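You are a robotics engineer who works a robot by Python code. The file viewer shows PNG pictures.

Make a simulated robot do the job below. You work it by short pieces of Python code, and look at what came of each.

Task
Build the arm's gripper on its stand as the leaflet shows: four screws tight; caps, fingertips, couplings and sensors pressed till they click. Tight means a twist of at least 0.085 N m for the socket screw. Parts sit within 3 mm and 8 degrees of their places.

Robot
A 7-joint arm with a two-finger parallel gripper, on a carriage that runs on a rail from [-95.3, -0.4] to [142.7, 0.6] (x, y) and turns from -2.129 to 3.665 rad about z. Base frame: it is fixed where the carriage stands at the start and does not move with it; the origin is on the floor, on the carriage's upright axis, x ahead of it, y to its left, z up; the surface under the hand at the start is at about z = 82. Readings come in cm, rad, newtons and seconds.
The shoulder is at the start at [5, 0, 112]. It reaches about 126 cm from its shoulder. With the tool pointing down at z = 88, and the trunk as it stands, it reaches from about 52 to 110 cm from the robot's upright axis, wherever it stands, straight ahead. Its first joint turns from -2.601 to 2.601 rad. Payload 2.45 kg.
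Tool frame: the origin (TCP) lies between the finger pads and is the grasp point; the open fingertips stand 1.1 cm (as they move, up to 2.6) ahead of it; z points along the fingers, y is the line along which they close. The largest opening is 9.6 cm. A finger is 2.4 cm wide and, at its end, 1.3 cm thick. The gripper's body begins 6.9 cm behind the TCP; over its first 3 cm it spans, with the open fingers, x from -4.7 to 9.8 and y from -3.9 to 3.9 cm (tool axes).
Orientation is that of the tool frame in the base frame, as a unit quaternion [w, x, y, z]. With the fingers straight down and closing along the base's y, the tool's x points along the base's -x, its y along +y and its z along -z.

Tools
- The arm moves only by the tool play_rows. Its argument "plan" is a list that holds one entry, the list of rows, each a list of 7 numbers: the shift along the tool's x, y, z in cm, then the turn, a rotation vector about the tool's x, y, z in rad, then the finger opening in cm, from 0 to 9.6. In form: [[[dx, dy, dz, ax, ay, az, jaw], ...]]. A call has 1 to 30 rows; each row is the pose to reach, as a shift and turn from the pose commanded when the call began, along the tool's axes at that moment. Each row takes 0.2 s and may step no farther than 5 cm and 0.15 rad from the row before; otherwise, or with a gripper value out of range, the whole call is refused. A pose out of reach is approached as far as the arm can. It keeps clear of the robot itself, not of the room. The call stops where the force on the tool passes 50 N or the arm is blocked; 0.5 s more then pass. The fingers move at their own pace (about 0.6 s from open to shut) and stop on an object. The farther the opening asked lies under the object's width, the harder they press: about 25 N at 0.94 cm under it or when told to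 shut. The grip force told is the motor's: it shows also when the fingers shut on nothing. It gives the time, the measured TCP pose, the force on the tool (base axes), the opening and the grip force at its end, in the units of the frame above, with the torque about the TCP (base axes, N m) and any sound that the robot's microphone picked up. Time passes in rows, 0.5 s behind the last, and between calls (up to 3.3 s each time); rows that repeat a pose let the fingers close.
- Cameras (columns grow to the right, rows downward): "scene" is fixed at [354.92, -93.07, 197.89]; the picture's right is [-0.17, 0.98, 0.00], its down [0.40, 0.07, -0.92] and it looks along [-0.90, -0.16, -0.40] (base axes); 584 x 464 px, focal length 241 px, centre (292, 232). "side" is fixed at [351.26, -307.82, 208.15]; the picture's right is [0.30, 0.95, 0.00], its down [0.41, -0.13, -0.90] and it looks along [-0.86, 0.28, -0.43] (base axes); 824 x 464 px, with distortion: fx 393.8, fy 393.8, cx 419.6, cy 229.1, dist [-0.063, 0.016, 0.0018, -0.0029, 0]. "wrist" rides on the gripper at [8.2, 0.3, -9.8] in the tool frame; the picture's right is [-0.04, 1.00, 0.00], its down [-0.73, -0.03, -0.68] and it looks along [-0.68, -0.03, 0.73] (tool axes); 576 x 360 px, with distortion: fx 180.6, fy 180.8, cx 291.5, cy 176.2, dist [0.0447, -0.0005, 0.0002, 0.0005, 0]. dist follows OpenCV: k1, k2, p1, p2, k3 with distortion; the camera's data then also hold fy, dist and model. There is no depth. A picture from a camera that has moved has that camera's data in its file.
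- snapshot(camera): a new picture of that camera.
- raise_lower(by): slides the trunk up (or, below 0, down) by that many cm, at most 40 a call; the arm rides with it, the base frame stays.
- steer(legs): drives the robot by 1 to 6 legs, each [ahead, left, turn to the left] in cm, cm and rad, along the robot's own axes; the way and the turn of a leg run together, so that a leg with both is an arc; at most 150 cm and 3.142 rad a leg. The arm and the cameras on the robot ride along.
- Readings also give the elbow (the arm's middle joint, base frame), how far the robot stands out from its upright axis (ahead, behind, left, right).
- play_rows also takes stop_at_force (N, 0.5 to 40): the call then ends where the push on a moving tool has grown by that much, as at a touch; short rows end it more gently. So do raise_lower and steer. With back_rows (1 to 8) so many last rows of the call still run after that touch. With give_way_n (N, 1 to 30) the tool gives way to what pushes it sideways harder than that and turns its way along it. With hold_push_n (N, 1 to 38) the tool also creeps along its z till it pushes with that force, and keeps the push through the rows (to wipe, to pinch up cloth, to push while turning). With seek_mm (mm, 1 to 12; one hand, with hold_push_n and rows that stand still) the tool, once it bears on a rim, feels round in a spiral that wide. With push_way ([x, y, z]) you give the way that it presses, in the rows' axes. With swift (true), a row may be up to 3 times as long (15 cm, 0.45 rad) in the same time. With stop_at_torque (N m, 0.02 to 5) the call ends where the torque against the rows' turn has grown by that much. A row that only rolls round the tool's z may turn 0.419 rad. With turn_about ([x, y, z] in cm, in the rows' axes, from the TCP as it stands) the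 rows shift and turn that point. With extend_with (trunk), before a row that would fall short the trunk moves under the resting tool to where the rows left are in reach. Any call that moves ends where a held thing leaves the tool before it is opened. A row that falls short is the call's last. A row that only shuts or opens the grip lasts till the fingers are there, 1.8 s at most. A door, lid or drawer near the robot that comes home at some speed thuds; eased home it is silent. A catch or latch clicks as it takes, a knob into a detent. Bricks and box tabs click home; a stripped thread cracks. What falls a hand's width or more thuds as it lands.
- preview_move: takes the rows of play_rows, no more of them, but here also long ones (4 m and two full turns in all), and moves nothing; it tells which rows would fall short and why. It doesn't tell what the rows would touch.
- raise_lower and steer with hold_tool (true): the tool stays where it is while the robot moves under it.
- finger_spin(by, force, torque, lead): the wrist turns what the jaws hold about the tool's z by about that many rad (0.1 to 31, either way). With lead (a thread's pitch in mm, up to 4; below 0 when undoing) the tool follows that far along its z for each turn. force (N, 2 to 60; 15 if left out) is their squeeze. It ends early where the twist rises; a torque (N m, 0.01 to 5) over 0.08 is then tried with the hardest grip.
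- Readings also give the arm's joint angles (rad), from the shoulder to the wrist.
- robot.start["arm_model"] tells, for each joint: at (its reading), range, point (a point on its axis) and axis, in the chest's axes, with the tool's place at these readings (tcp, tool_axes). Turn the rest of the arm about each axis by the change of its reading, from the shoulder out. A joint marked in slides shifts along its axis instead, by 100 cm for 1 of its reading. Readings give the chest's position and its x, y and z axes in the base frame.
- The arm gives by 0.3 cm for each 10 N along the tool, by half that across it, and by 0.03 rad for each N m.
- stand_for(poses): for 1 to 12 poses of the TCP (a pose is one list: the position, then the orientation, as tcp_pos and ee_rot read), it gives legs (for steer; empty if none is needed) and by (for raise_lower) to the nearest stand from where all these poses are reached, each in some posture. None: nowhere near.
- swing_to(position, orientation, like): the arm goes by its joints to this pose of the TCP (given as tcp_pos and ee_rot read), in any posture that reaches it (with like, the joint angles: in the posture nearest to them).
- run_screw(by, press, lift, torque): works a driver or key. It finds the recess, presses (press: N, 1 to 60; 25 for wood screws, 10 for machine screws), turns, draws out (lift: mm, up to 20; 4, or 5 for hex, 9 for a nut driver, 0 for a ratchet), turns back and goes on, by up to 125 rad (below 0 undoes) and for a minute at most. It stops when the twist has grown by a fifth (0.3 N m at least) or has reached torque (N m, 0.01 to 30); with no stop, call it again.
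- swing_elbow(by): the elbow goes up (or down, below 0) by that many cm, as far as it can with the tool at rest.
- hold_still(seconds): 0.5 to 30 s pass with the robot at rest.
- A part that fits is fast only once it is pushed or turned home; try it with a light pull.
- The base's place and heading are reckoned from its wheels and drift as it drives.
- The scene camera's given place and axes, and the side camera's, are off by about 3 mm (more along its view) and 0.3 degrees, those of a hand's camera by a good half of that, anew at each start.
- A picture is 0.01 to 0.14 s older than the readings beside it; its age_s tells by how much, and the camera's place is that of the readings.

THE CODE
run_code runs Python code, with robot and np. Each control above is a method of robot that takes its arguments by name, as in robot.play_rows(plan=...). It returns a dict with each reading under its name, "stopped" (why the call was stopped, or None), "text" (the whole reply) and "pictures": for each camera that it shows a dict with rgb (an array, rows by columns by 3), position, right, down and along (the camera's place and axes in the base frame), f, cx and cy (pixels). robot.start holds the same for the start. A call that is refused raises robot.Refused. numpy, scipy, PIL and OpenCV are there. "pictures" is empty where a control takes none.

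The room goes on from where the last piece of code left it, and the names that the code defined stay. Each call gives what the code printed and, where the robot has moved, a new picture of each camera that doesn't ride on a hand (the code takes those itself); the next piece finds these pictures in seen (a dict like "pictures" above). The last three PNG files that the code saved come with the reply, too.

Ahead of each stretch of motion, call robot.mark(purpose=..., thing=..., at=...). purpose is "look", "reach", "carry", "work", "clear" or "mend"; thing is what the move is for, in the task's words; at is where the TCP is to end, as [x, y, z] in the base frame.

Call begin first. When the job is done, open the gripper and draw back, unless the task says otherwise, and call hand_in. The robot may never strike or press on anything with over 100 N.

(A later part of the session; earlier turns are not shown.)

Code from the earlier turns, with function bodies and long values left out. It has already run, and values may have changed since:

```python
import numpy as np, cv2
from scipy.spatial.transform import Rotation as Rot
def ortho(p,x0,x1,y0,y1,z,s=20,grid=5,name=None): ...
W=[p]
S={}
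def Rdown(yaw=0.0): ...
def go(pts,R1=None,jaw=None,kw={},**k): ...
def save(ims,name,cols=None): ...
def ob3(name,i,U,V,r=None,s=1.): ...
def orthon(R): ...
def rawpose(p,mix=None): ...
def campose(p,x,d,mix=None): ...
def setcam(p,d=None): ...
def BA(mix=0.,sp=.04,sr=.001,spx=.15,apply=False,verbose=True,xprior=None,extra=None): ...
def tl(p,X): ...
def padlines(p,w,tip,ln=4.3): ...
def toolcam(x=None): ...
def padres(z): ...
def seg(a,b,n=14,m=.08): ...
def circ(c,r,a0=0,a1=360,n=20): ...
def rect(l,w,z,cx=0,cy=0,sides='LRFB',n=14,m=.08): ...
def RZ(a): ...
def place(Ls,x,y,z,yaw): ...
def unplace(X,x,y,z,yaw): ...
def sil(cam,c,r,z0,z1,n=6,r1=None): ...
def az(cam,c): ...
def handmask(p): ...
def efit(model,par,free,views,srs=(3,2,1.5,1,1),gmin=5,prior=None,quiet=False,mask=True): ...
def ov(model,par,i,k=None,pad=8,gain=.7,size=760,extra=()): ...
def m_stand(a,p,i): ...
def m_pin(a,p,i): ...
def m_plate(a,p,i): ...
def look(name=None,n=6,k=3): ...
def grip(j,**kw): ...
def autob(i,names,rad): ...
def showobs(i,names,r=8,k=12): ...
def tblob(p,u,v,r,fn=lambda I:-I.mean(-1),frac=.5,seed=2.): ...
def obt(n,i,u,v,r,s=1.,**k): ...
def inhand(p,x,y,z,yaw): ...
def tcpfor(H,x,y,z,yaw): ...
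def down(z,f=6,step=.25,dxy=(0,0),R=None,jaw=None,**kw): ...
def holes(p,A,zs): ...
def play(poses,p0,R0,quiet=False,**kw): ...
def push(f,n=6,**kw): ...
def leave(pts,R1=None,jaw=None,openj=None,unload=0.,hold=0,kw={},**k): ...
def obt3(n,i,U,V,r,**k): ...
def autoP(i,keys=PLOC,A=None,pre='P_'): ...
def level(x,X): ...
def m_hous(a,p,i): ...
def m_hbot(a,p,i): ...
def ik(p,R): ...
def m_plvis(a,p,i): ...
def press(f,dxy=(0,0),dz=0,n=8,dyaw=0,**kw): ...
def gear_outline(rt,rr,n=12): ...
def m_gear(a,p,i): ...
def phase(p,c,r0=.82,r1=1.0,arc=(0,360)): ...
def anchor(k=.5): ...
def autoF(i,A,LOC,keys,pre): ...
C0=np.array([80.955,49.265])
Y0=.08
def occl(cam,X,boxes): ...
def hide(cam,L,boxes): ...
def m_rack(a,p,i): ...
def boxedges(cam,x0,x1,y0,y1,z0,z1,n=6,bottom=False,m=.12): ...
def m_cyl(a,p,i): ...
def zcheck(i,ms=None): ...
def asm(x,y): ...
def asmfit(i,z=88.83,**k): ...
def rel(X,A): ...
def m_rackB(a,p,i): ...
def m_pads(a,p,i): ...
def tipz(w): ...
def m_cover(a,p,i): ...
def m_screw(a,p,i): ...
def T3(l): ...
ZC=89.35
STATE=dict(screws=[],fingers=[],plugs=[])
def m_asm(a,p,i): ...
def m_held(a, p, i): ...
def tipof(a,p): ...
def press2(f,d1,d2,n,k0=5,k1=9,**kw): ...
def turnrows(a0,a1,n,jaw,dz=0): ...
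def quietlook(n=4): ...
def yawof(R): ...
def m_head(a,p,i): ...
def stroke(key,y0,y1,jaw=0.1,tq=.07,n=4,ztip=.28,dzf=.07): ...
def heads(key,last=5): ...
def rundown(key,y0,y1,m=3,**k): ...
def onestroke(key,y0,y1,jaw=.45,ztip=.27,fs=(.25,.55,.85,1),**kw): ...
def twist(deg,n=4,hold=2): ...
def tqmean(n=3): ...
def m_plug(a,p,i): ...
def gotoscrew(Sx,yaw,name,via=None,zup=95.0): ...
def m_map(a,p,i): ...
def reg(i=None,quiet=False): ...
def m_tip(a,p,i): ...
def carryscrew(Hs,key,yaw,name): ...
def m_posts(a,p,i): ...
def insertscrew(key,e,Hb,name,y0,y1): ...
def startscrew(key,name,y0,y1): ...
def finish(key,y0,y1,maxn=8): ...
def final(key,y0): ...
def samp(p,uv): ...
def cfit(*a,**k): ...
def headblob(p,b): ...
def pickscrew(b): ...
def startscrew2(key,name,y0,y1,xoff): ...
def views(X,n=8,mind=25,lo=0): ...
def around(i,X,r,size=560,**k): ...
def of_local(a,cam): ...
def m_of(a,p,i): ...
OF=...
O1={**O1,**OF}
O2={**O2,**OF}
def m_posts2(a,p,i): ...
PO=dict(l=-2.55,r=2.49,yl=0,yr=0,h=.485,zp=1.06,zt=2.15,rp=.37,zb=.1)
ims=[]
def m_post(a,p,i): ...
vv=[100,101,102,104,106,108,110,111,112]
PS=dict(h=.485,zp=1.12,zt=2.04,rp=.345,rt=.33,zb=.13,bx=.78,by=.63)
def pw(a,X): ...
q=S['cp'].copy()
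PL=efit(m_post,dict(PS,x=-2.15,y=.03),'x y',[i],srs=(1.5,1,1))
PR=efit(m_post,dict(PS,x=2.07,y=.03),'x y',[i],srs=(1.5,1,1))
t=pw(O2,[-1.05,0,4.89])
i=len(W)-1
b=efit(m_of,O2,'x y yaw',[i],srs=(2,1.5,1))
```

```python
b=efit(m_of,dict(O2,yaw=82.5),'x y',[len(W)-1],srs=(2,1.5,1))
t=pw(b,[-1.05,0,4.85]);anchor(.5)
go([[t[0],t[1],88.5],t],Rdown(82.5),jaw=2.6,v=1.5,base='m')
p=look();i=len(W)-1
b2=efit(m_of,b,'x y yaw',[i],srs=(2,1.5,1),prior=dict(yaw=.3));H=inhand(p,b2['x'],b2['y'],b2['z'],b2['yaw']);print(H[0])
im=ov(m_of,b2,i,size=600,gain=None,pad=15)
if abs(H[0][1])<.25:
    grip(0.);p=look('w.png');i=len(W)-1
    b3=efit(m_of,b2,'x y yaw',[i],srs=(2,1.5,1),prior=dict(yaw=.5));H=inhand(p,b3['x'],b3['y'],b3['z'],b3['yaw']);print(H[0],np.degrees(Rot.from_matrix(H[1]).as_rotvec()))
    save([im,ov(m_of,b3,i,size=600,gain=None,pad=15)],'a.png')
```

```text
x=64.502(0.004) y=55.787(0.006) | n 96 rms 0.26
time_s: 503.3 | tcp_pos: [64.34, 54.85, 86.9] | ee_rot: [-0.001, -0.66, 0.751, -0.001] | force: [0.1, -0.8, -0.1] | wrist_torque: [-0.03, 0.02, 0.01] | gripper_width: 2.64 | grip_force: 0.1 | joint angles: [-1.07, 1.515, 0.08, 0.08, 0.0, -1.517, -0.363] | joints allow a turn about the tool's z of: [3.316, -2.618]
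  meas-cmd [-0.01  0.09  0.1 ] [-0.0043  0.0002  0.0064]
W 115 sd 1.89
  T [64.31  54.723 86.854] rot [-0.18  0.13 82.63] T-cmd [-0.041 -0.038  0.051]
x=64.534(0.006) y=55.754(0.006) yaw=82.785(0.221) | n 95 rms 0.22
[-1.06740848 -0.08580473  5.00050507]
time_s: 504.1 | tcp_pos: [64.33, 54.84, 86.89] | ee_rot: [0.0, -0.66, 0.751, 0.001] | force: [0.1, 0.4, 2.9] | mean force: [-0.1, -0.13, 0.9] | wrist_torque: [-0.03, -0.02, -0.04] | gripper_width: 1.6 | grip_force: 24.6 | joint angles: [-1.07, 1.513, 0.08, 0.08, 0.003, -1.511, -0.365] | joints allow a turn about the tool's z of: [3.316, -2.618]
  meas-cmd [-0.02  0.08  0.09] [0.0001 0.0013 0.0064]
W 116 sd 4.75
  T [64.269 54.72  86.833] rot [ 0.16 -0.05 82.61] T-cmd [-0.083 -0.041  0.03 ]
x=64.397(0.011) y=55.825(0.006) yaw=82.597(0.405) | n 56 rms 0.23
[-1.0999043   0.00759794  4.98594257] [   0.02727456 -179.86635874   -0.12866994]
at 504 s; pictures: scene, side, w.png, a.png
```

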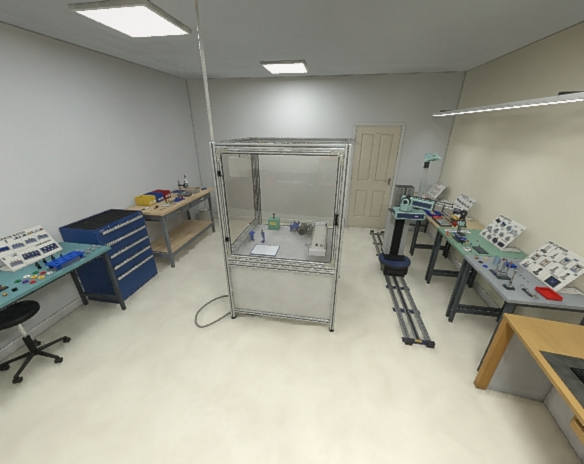

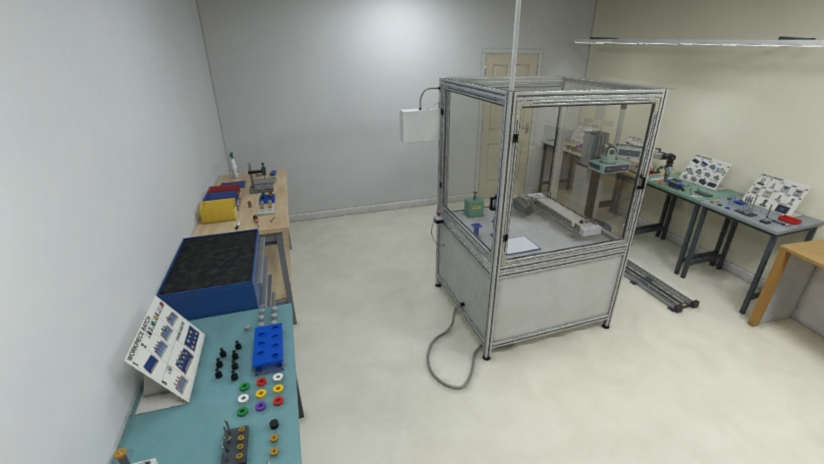

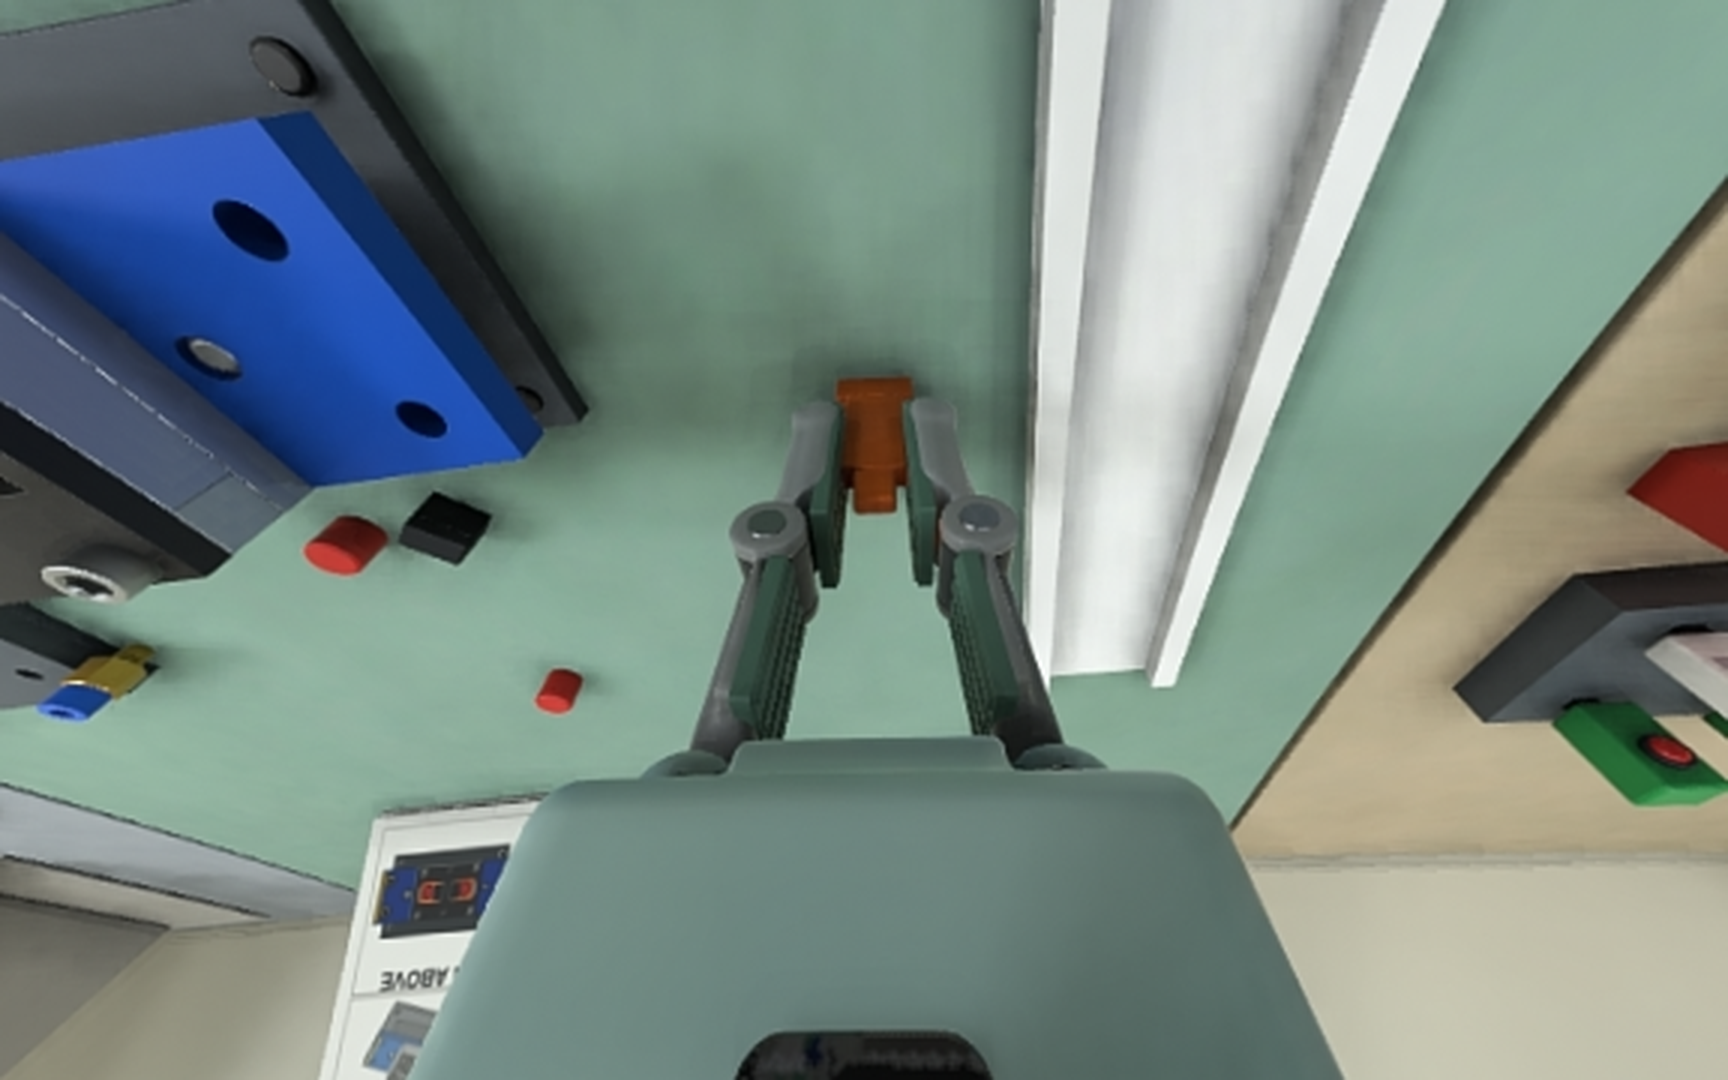

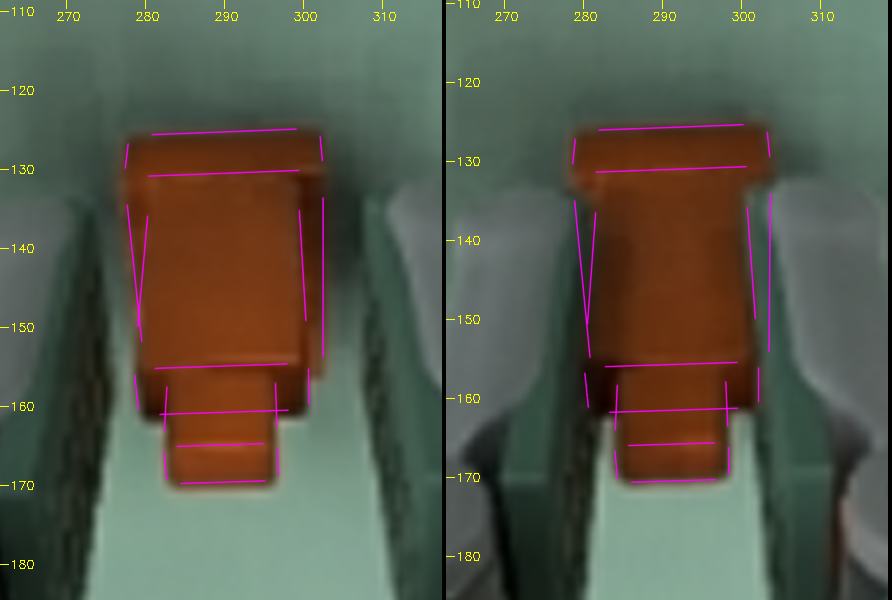

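```python
H2=(np.array([-1.09,0.005,4.99]),Rdown(0).T@RZ(0))
c=asm(-2.23,.04);t,R=tcpfor(H2,c[0],c[1],ZC+3.3,180+Y0);print(t,yawof(R))
robot.mark(purpose="carry",thing="orange finger",at=[t[0],t[1],ZC+.13+4.99])
anchor(.4);q=S['cp']
go([[q[0],q[1],93],[74.5,51,98.6],t],Rdown(179.99) if False else R,rs=(.1,.92),rad=4,w=.148,v=3)
p=look('w.png');i=len(W)-1;reg()
def held(H,p,model,base,free='x y',**k):
    X=tl(p,H[0]);Rm=p['TR']@H[1]
    return dict(base,x=X[0],y=X[1],z=X[2],yaw=np.degrees(np.arctan2(Rm[1,0],Rm[0,0])))
a=held(H2,p,m_of,OF);print({k:round(a[k],3) for k in('x','y','z','yaw')});a2=efit(m_of,a,'x y yaw',[i],srs=(1.5,1,1),prior=dict(yaw=.5))
PL=efit(m_post,dict(PS,x=-2.23,y=.04),'x y',[i],srs=(1.5,1,1));PR=efit(m_post,dict(PS,x=2.09,y=.04),'x y',[i],srs=(1.5,1,1))
save([ov(m_of,a2,i,size=800,gain=.7,pad=25,extra=m_post(PL,p,i)),ov(m_post,PR,i,size=500,gain=None)],'a.png')
```

```text
[79.81493828 49.30840822 97.64      ] -179.92
time_s: 508.1 | tcp_pos: [79.65, 49.48, 97.73] | ee_rot: [0.001, 1.0, 0.001, 0.0] | force: [0.6, -0.2, 0.4] | wrist_torque: [0.01, 0.01, 0.0] | gripper_width: 1.6 | grip_force: 24.9 | joint angles: [-0.826, 1.681, 0.105, 0.105, -0.002, -1.681, -2.307] | joints allow a turn about the tool's z of: [5.236, -0.698]
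  meas-cmd [-0.16  0.17  0.09] [-0.002  -0.      0.0006]
W 117 sd 2.99
  T [79.758 49.359 97.727] rot [   0.03   -0.11 -179.92] T-cmd [-0.057  0.05   0.087]
x=81.070(0.008) y=49.324(0.007) z=89.408(0.037) yaw=0.037(0.051) | n 33 rms 0.22
{'x': np.float64(78.554), 'y': np.float64(49.287), 'z': np.float64(92.679), 'yaw': np.float64(-179.915)}
x=78.499(0.007) y=49.284(0.012) yaw=-180.102(0.443) | n 55 rms 0.30
x=-2.270(0.009) y=0.031(0.008) | n 34 rms 0.24
x=2.058(0.005) y=0.047(0.005) | n 59 rms 0.25
at 508 s; pictures: scene, side, w.png, a.png
```

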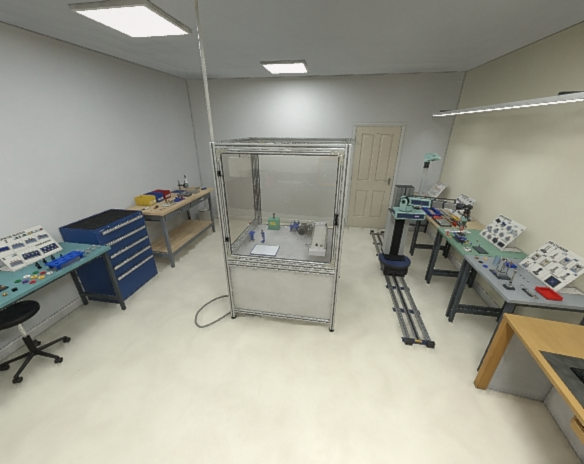

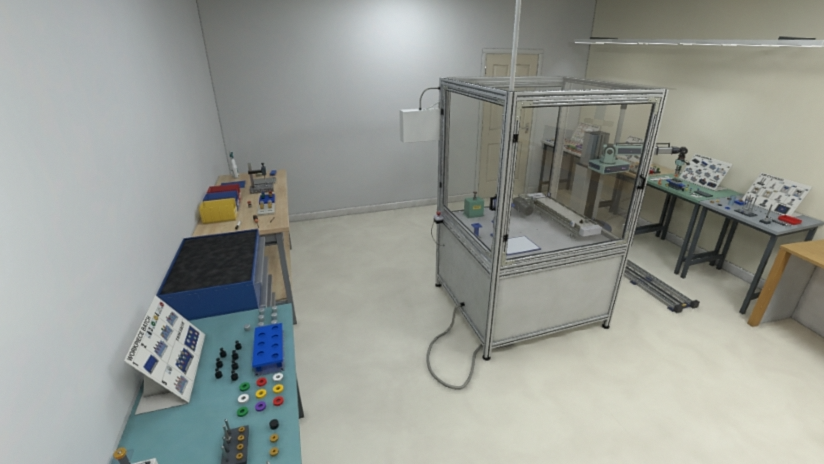

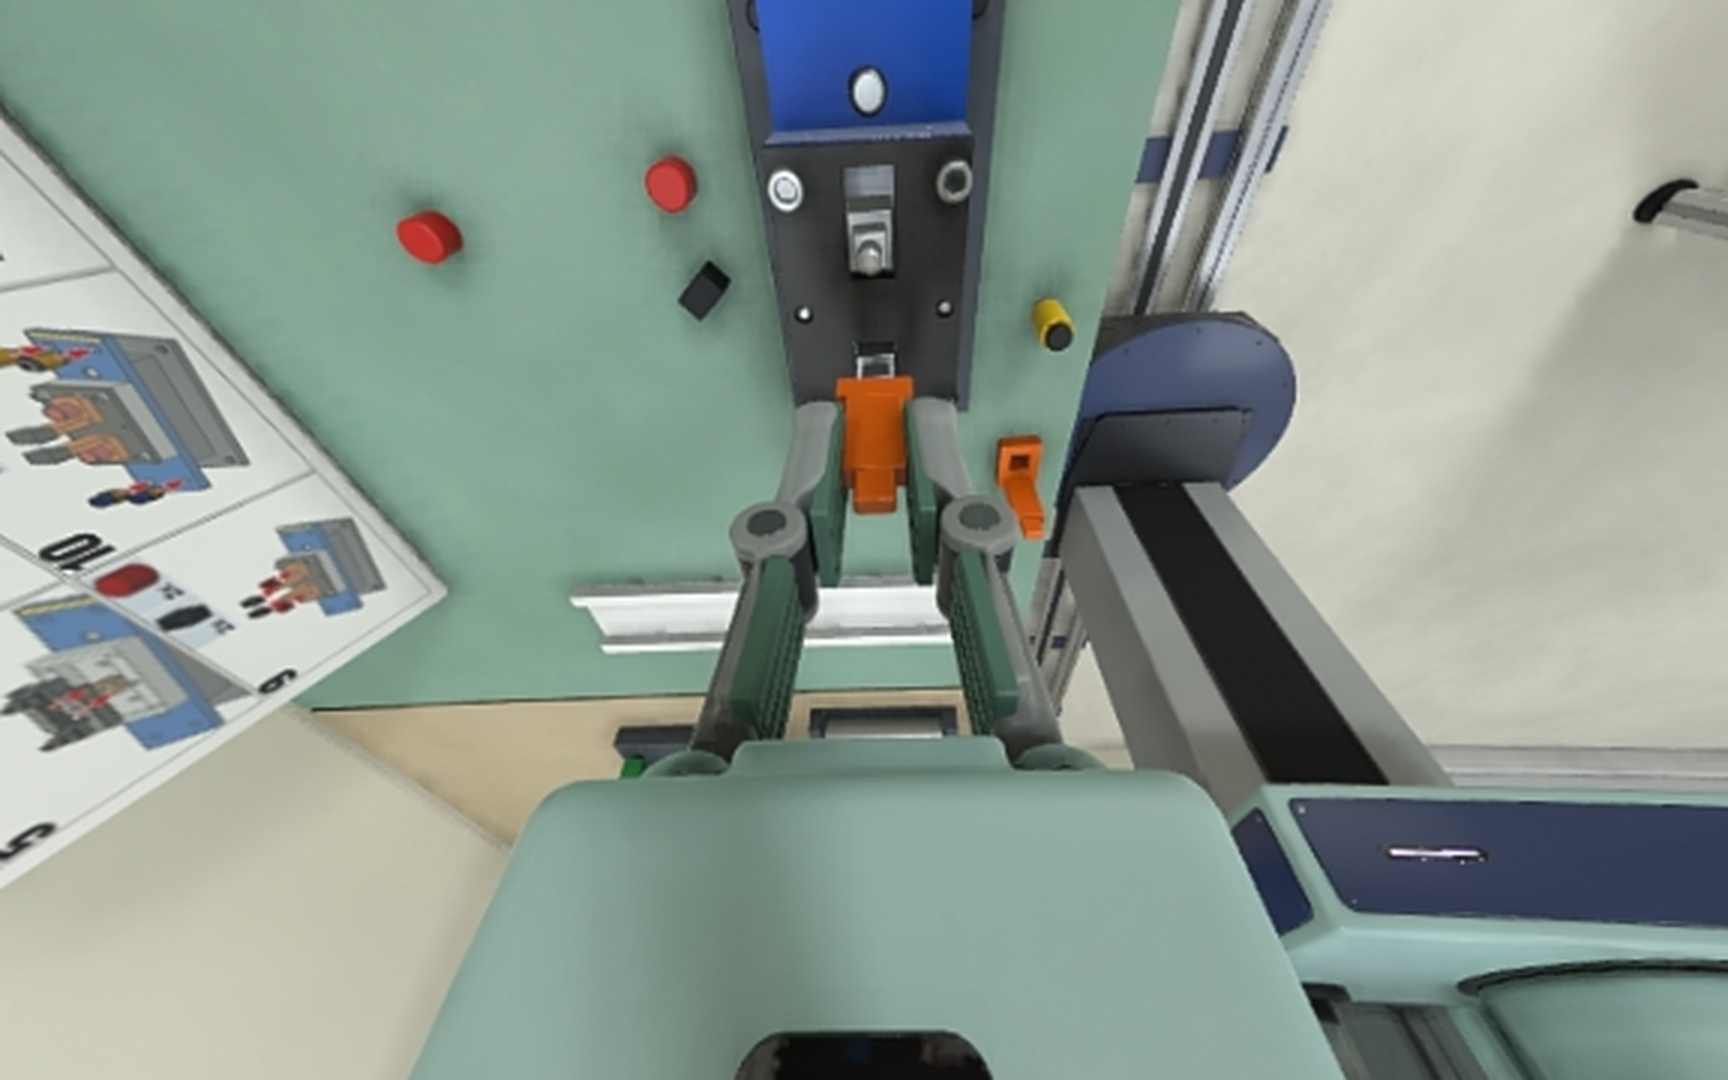

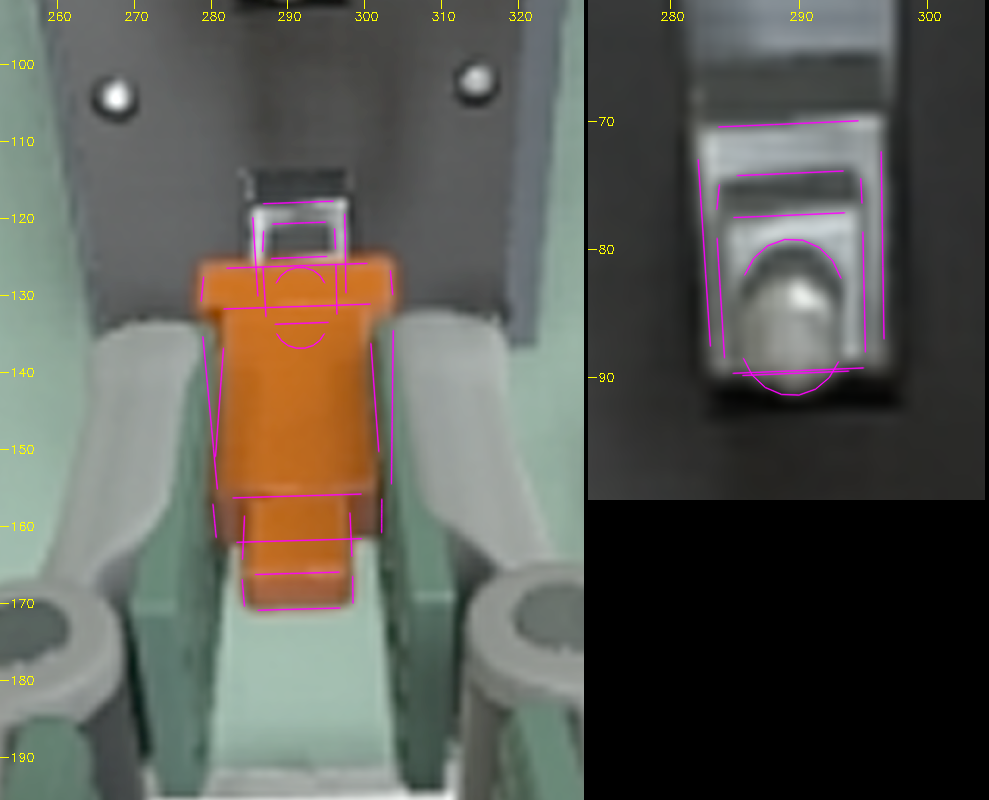

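```python
c=asm(-2.265,.035);d=c-np.array([78.55,49.286]);print(d)
r=press(5,d,n=21)
p=quietlook();i=len(W)-1;a=held(H2,p,m_of,OF);print('hole bottom - post',round(a['x']-c[0],3),round(a['y']-c[1],3),'z-ZC',round(a['z']-ZC,3))
a2=efit(m_of,a,'x y yaw',[i],srs=(1.5,1,1),prior=dict(yaw=.5))
save([ov(m_of,a,i,size=800,gain=.7,pad=25)],'a.png')
```

```text
[0.13995334 0.01083743]
time_s: 512.5 | tcp_pos: [79.72, 49.37, 94.55] | ee_rot: [0.0, 1.0, 0.0, 0.0] | force: [0.0, -0.1, 4.0] | mean force: [-0.03, 0.08, -0.28] | wrist_torque: [0.0, 0.02, 0.01] | gripper_width: 1.6 | grip_force: 24.6 | joint angles: [-0.824, 1.634, 0.105, 0.105, -0.002, -1.634, -2.309] | joints allow a turn about the tool's z of: [5.236, -0.698]
  meas-cmd [-0.23  0.05  0.15] [-0.      0.     -0.0014]
hole bottom - post 0.013 -0.032 z-ZC 0.124
x=78.708(0.006) y=49.258(0.011) yaw=179.770(0.401) | n 54 rms 0.27
at 513 s; pictures: scene, side, a.png
```

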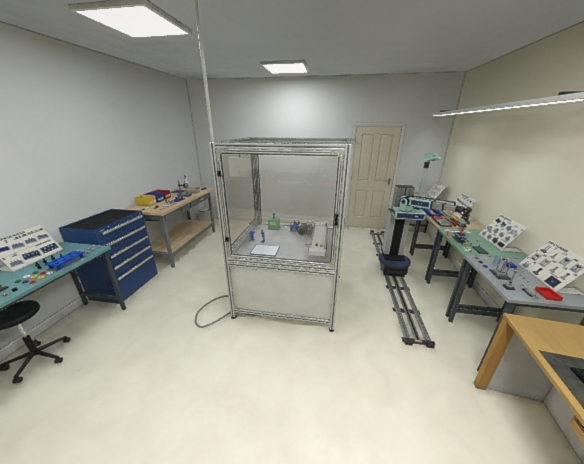

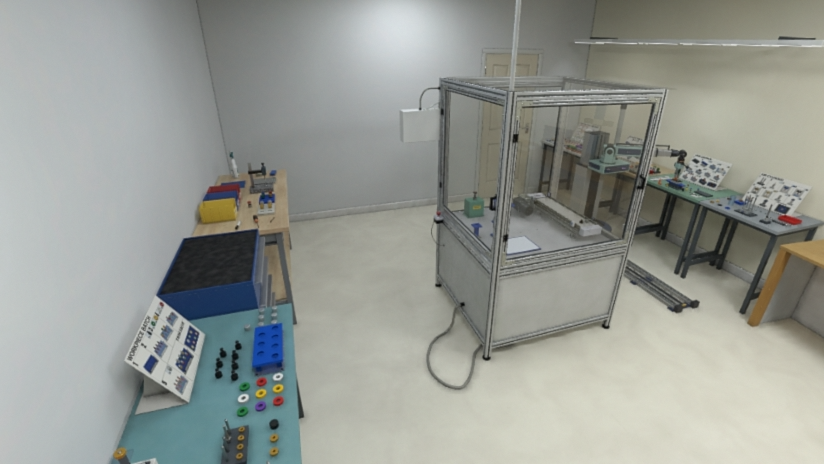

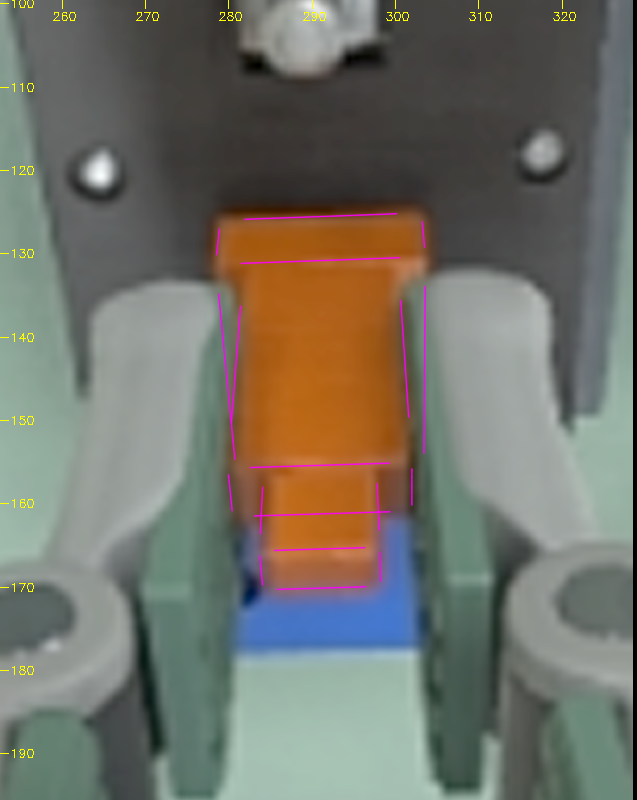

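```python
STATE['fingers'].append(-1)
robot.mark(purpose="work",thing="orange finger",at=[S['p'][0]-.27,S['p'][1],S['p'][2]])
r=go([S['cp']+[-.28,0,.1]],nmin=3)
p=quietlook();i=len(W)-1;a=held(H2,p,m_of,OF);print('finger at',rel([a['x'],a['y'],a['z']],dict(x=C0[0],y=C0[1],z=ZC,yaw=Y0)))
a2=efit(m_of,a,'x y yaw',[i],srs=(1.5,1,1),prior=dict(yaw=.5))
PR=efit(m_post,dict(PS,x=2.25,y=.04),'x y',[i],srs=(3,2,1.5,1,1))
save([ov(m_of,a,i,size=800,gain=.7,pad=25),ov(m_post,PR,i,size=600,gain=None,pad=15)],'a.png')
```

```text
time_s: 513.3 | tcp_pos: [79.69, 49.34, 94.43] | ee_rot: [0.0, 1.0, 0.0, 0.002] | force: [2.5, -0.3, 4.6] | wrist_torque: [-0.03, -0.07, 0.0] | gripper_width: 1.6 | grip_force: 25.5 | joint angles: [-0.827, 1.634, 0.103, 0.103, -0.002, -1.632, -2.307] | joints allow a turn about the tool's z of: [5.236, -0.698]
  meas-cmd [ 0.02  0.02 -0.07] [ 0.     -0.004  -0.0014]
finger at [-2.263  0.001  0.096]
x=78.692(0.006) y=49.260(0.011) yaw=179.819(0.401) | n 51 rms 0.27
x=2.171(0.004) y=0.035(0.005) | n 59 rms 0.28
at 513 s; pictures: scene, side, a.png
```

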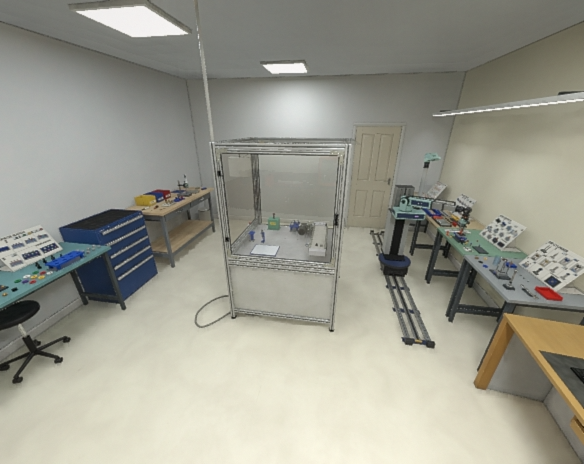

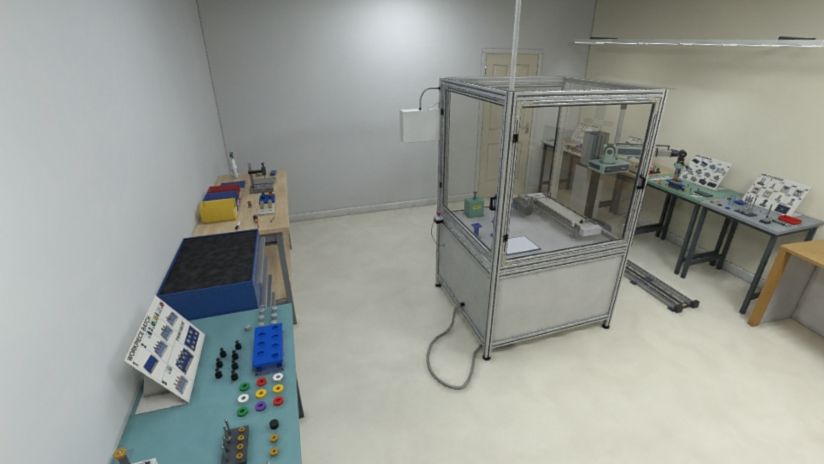

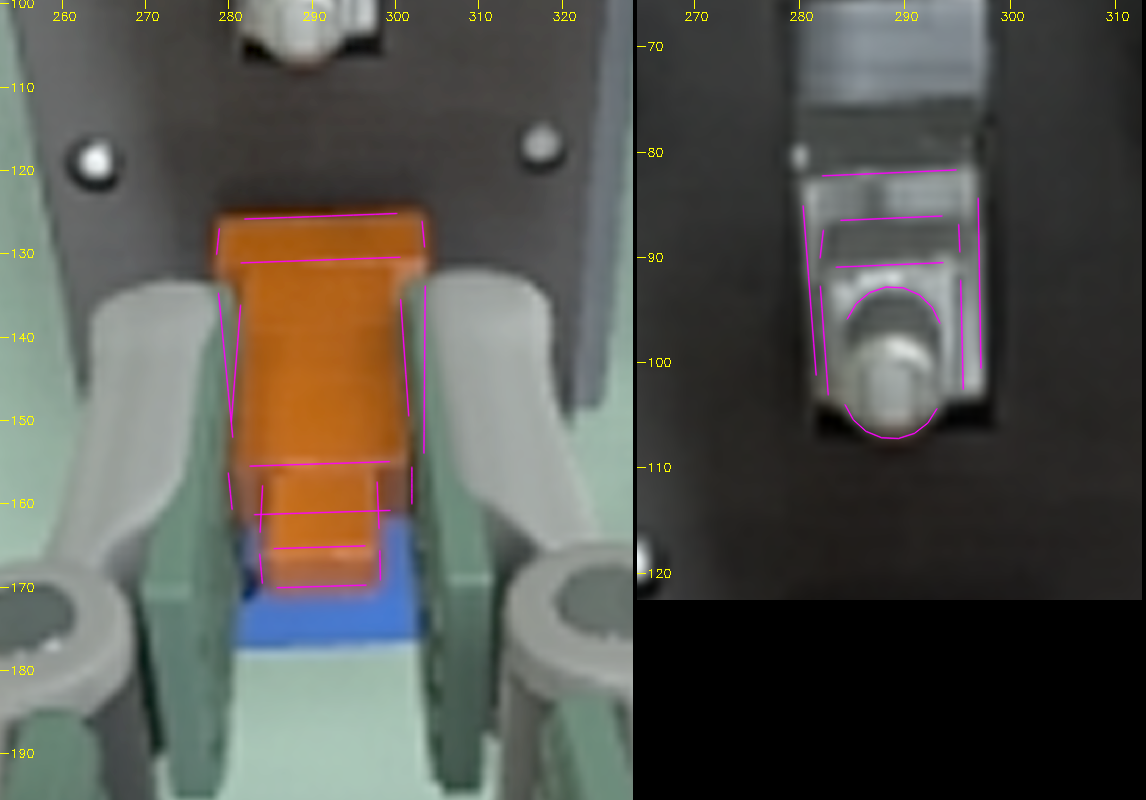

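```python
r=go([S['cp']+[-.27,0,.12]],nmin=3)
p=quietlook();i=len(W)-1;a=held(H2,p,m_of,OF);print('finger at',rel([a['x'],a['y'],a['z']],dict(x=C0[0],y=C0[1],z=ZC,yaw=Y0)))
a2=efit(m_of,a,'x y yaw',[i],srs=(1.5,1,1),prior=dict(yaw=.5))
PR=efit(m_post,dict(PS,x=2.35,y=.04),'x y',[i],srs=(3,2,1.5,1,1))
save([ov(m_of,a,i,size=800,gain=.7,pad=25),ov(m_post,PR,i,size=600,gain=None,pad=15)],'a.png')
```

```text
time_s: 514.3 | tcp_pos: [79.33, 49.49, 94.49] | ee_rot: [0.001, 1.0, 0.001, 0.001] | force: [0.8, -0.1, 0.7] | wrist_torque: [0.02, -0.06, 0.01] | gripper_width: 1.6 | grip_force: 25.3 | joint angles: [-0.831, 1.634, 0.101, 0.101, -0.002, -1.634, -2.302] | joints allow a turn about the tool's z of: [5.236, -0.698]
  meas-cmd [-0.07  0.17 -0.13] [-0.002  -0.002   0.0006]
finger at [-2.818 -0.024  0.12 ]
x=78.142(0.006) y=49.236(0.011) yaw=-180.108(0.403) | n 53 rms 0.27
x=2.236(0.005) y=0.100(0.006) | n 44 rms 0.33
at 514 s; pictures: scene, side, a.png
```

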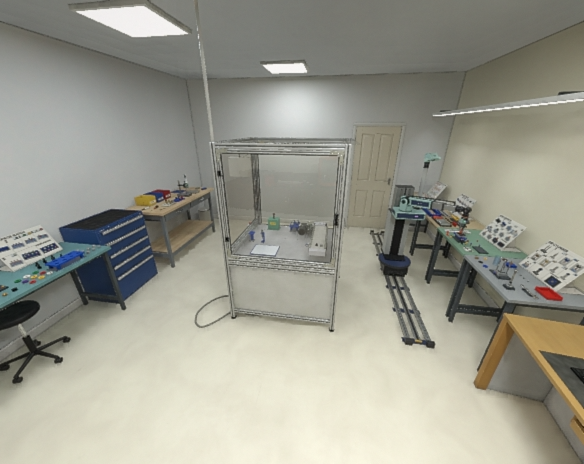

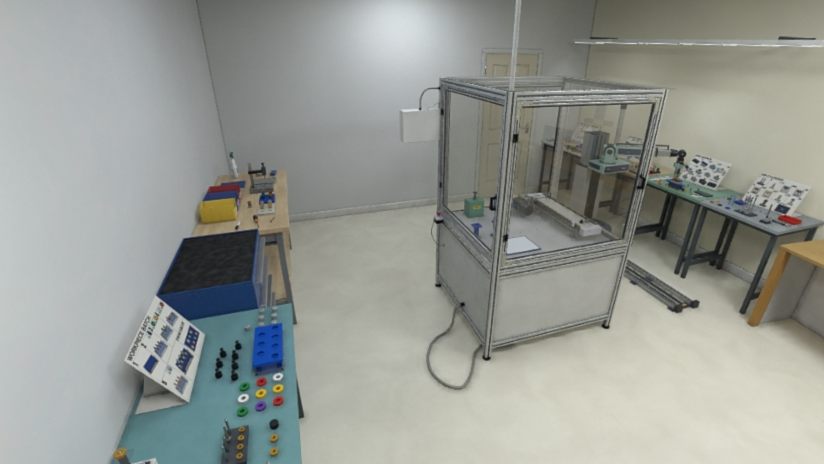

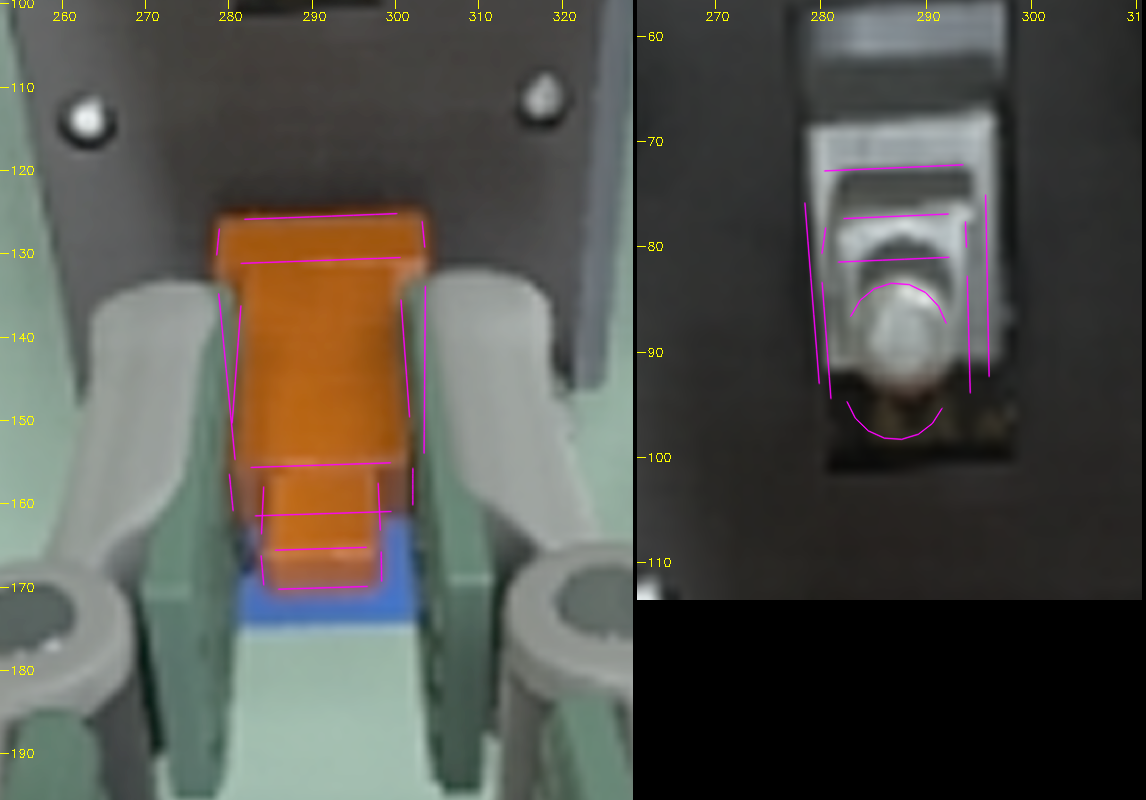

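```python
def m_dow(a,p,i):
    L=[circ([a['dx'],s*a['dy']+a['y0'],0],a['r'],n=14) for s in(-1,1)]
    return place(L,C0[0],C0[1],ZC,Y0)
vv=[66,67,68,70,78,79,100,102,105,110,112,113]
D=efit(m_dow,dict(dx=0,dy=2.3,y0=0,r=.3),'dx dy y0 r',vv,srs=(2,1.5,1,1))
for i in (113,117,118,119,120):
    print(i,end=' ');efit(m_dow,D,'dx y0',[i],srs=(2,1.5,1,1))
PR=efit(m_post,dict(PS,x=2.55,y=.04),'x y',[120],srs=(1.5,1,1))
save([ov(m_dow,D,120,size=900,gain=.7,pad=12),ov(m_post,PR,120,size=600,gain=None,pad=15)],'a.png')
im=ortho(W[120],C0[0]-5,C0[0]+5,C0[1]-3.2,C0[1]+3.2,ZC,s=90,grid=0)
for x in np.arange(-4,4.1,1): cv2.line(im,(int((x+5)*90),0),(int((x+5)*90),200),(255,0,255),1)
save([(255*(im/255.)**.6).astype(np.uint8)],'b.png')
```

```text
dx=0.020(0.002) dy=2.319(0.002) y0=0.002(0.002) r=0.150(0.001) | n 316 rms 0.24
113 dx=0.009(0.007) y0=0.007(0.006) | n 28 rms 0.22
117 dx=-0.031(0.007) y0=-0.005(0.008) | n 28 rms 0.16
118 dx=-0.013(0.008) y0=-0.015(0.008) | n 28 rms 0.25
119 dx=0.084(0.006) y0=-0.000(0.007) | n 28 rms 0.14
120 dx=-0.019(0.007) y0=-0.008(0.007) | n 26 rms 0.18
x=2.517(0.004) y=0.031(0.004) | n 51 rms 0.21
at 514 s; pictures: a.png, b.png
```

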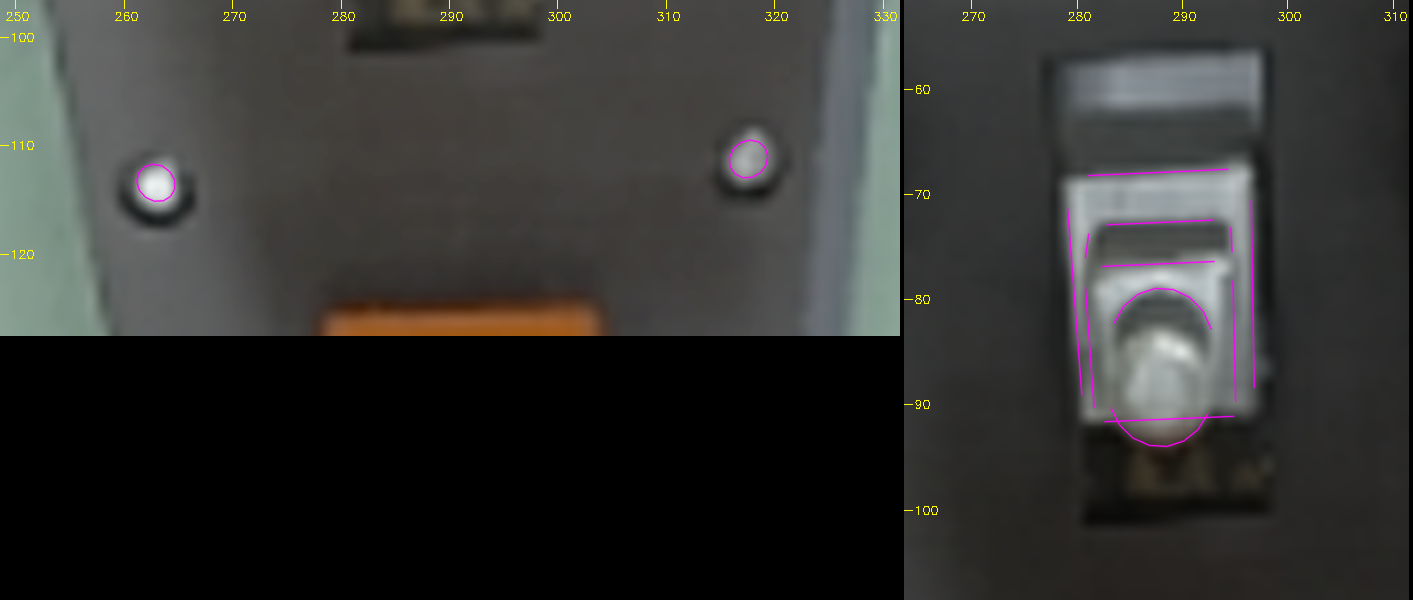

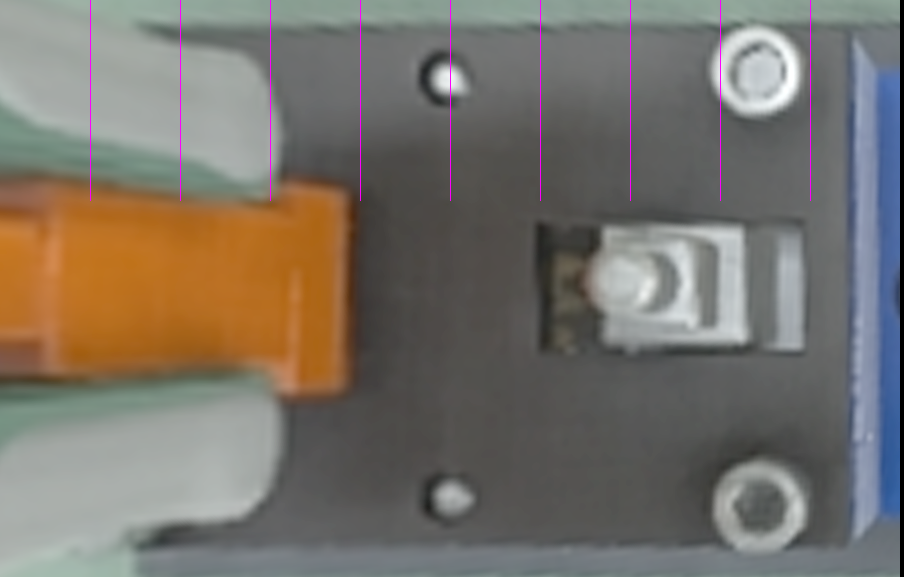

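```python
_m_map=m_map
def m_map(a,p,i):
    L=_m_map(a,p,i);cam=unplace(p['position'],a['x'],a['y'],a['z'],a['yaw'])
    B=[(sx*2.5-.55,sx*2.5+.55,-.55,.55,0,2.2) for sx in(-1,1)]
    for sx in STATE['fingers']: B+=[(min(sx*.6,sx*3.7),max(sx*.6,sx*3.7),-1.2,1.2,0,2.6),(min(sx*.4,sx*1.7),max(sx*.4,sx*1.7),-1,1,0,7.5)]
    return L+place(hide(cam,[circ([0,s*2.319,0],.15,n=12) for s in(-1,1)],B),a['x'],a['y'],a['z'],a['yaw'])
r=press(2,(.27,0),n=4)
p=quietlook();i=len(W)-1;a=held(H2,p,m_of,OF);print('finger at',rel([a['x'],a['y'],a['z']],dict(x=C0[0],y=C0[1],z=ZC,yaw=Y0)))
efit(m_dow,D,'dx y0',[i],srs=(2,1.5,1,1))
PR=efit(m_post,dict(PS,x=2.5,y=.04),'x y',[i],srs=(1.5,1,1))
im=ortho(p,C0[0]-5,C0[0]+5,C0[1]-3.2,C0[1]+3.2,ZC+.1,s=90,grid=0)
for x in np.arange(-4,4.1,1): cv2.line(im,(int((x+5)*90),0),(int((x+5)*90),200),(255,0,255),1)
save([(255*(im/255.)**.6).astype(np.uint8),ov(m_post,PR,i,size=570,gain=None,pad=15)],'b.png')
```

```text
time_s: 515.2 | tcp_pos: [79.53, 49.39, 94.57] | ee_rot: [0.002, 1.0, 0.0, -0.001] | force: [-1.0, 0.8, 2.0] | mean force: [-0.59, 0.5, 1.39] | wrist_torque: [0.01, 0.1, 0.0] | gripper_width: 1.6 | grip_force: 24.8 | joint angles: [-0.827, 1.634, 0.103, 0.103, 0.0, -1.635, -2.306] | joints allow a turn about the tool's z of: [5.236, -0.698]
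  meas-cmd [-0.14  0.07  0.06] [-0.004   0.002  -0.0014]
finger at [-2.662 -0.052  0.078]
dx=-0.012(0.007) y0=-0.009(0.007) | n 26 rms 0.21
x=2.554(0.004) y=0.048(0.004) | n 54 rms 0.21
at 515 s; pictures: scene, side, b.png
```

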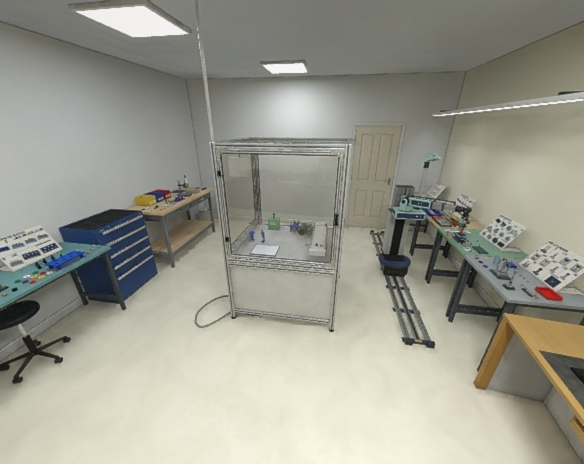

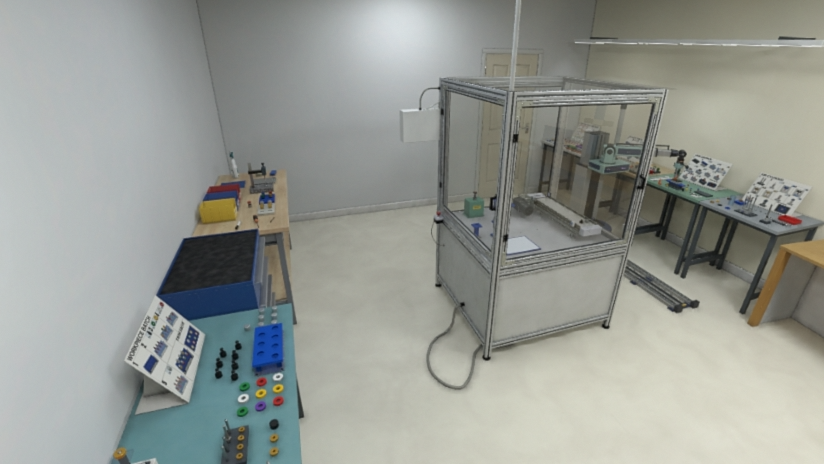

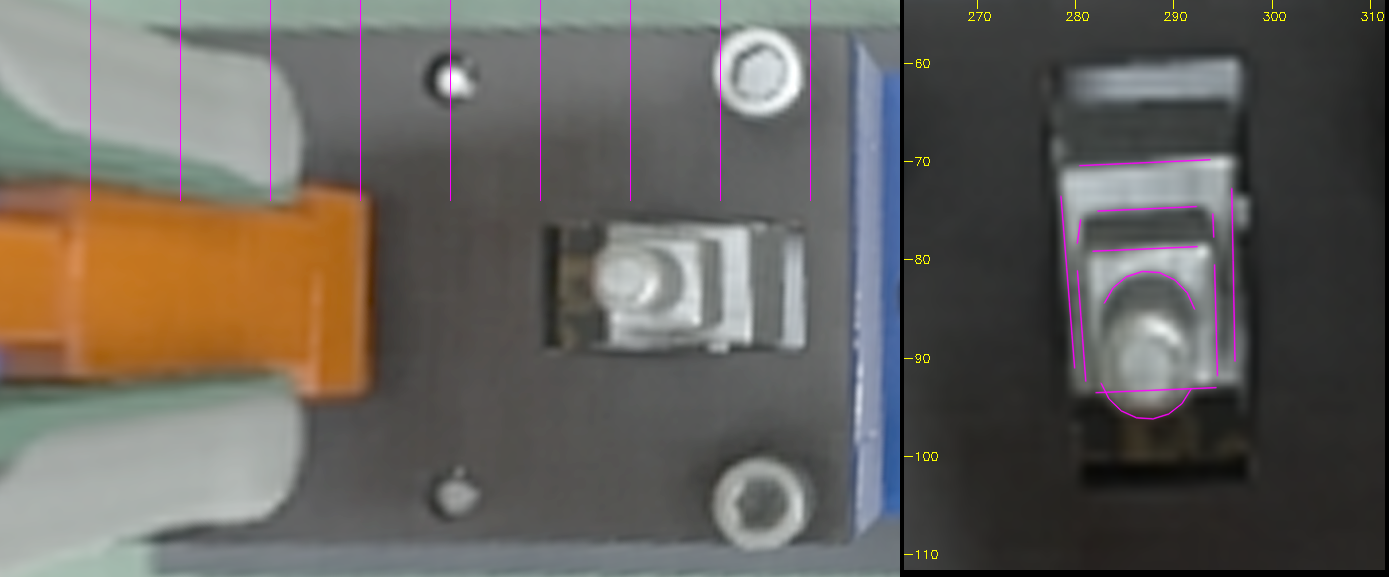

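```python
q=S['cp'].copy();q[:2]=S['p'][:2]*.5+q[:2]*.5
t=pw(O1,[-1.05,0,4.85])
robot.mark(purpose="clear",thing="orange finger",at=[q[0],q[1],98.5])
leave([[q[0],q[1],98.5]],openj=2.6,v=2.5,unload=.05)
p=quietlook();anchor(.5);i=len(W)-1
FL_=efit(m_of,dict(OF,x=C0[0]-2.6,y=C0[1],z=ZC+.12,yaw=180),'x y yaw',[i],srs=(2,1.5,1),prior=dict(yaw=1));print('left finger',FL_['x']-C0[0],FL_['y']-C0[1])
PR=efit(m_post,dict(PS,x=2.55,y=.04),'x y',[i],srs=(1.5,1,1))
b=efit(m_of,O1,'x y yaw',[i],srs=(2,1.5,1))
robot.mark(purpose="reach",thing="orange finger",at=t.tolist())
go([[q[0]-3,q[1]-2.3,98.7],[t[0]+1,t[1]+.7,95.5],[t[0],t[1],90.6]],Rdown(182),jaw=3.0,rad=3.5)
p=look('w.png');i=len(W)-1
b=efit(m_of,O1,'x y yaw',[i],srs=(2,1.5,1));save([ov(m_of,FL_,i-1,size=700,gain=None,pad=15),ov(m_of,b,i,size=700,gain=None,pad=15)],'a.png')
```

```text
time_s: 516.8 | tcp_pos: [79.06, 49.32, 98.63] | ee_rot: [0.002, 1.0, 0.0, -0.001] | force: [0.6, 0.1, -0.9] | wrist_torque: [-0.02, 0.04, -0.02] | gripper_width: 2.61 | grip_force: 0.0 | joint angles: [-0.831, 1.696, 0.103, 0.103, 0.0, -1.696, -2.302] | joints allow a turn about the tool's z of: [5.236, -0.698]
  meas-cmd [-0.47  0.05  0.13] [-0.004   0.002  -0.0014]
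x=78.337(0.007) y=49.191(0.008) yaw=180.584(0.333) | n 95 rms 0.26
left finger -2.618246831494247 -0.0739744972338201
x=2.564(0.005) y=0.038(0.005) | n 58 rms 0.23
x=69.753(0.012) y=41.664(0.015) yaw=2.630(1.171) | n 35 rms 0.16
time_s: 519.1 | tcp_pos: [68.8, 41.95, 90.7] | ee_rot: [0.001, 1.0, 0.018, 0.001] | force: [0.0, -0.3, -0.6] | wrist_torque: [0.0, 0.04, 0.01] | gripper_width: 2.94 | grip_force: 0.3 | joint angles: [-0.883, 1.576, 0.038, 0.038, -0.002, -1.576, -2.288] | joints allow a turn about the tool's z of: [5.236, -0.698]
  meas-cmd [0.01 0.32 0.1 ] [-0.002  -0.002   0.0011]
W 123 sd 1.47
  T [68.894 41.83  90.63 ] rot [   0.19   -0.2  -177.84] T-cmd [0.108 0.195 0.03 ]
x=69.951(0.005) y=41.743(0.004) yaw=2.229(0.219) | n 124 rms 0.24
at 519 s; pictures: scene, side, w.png, a.png
```

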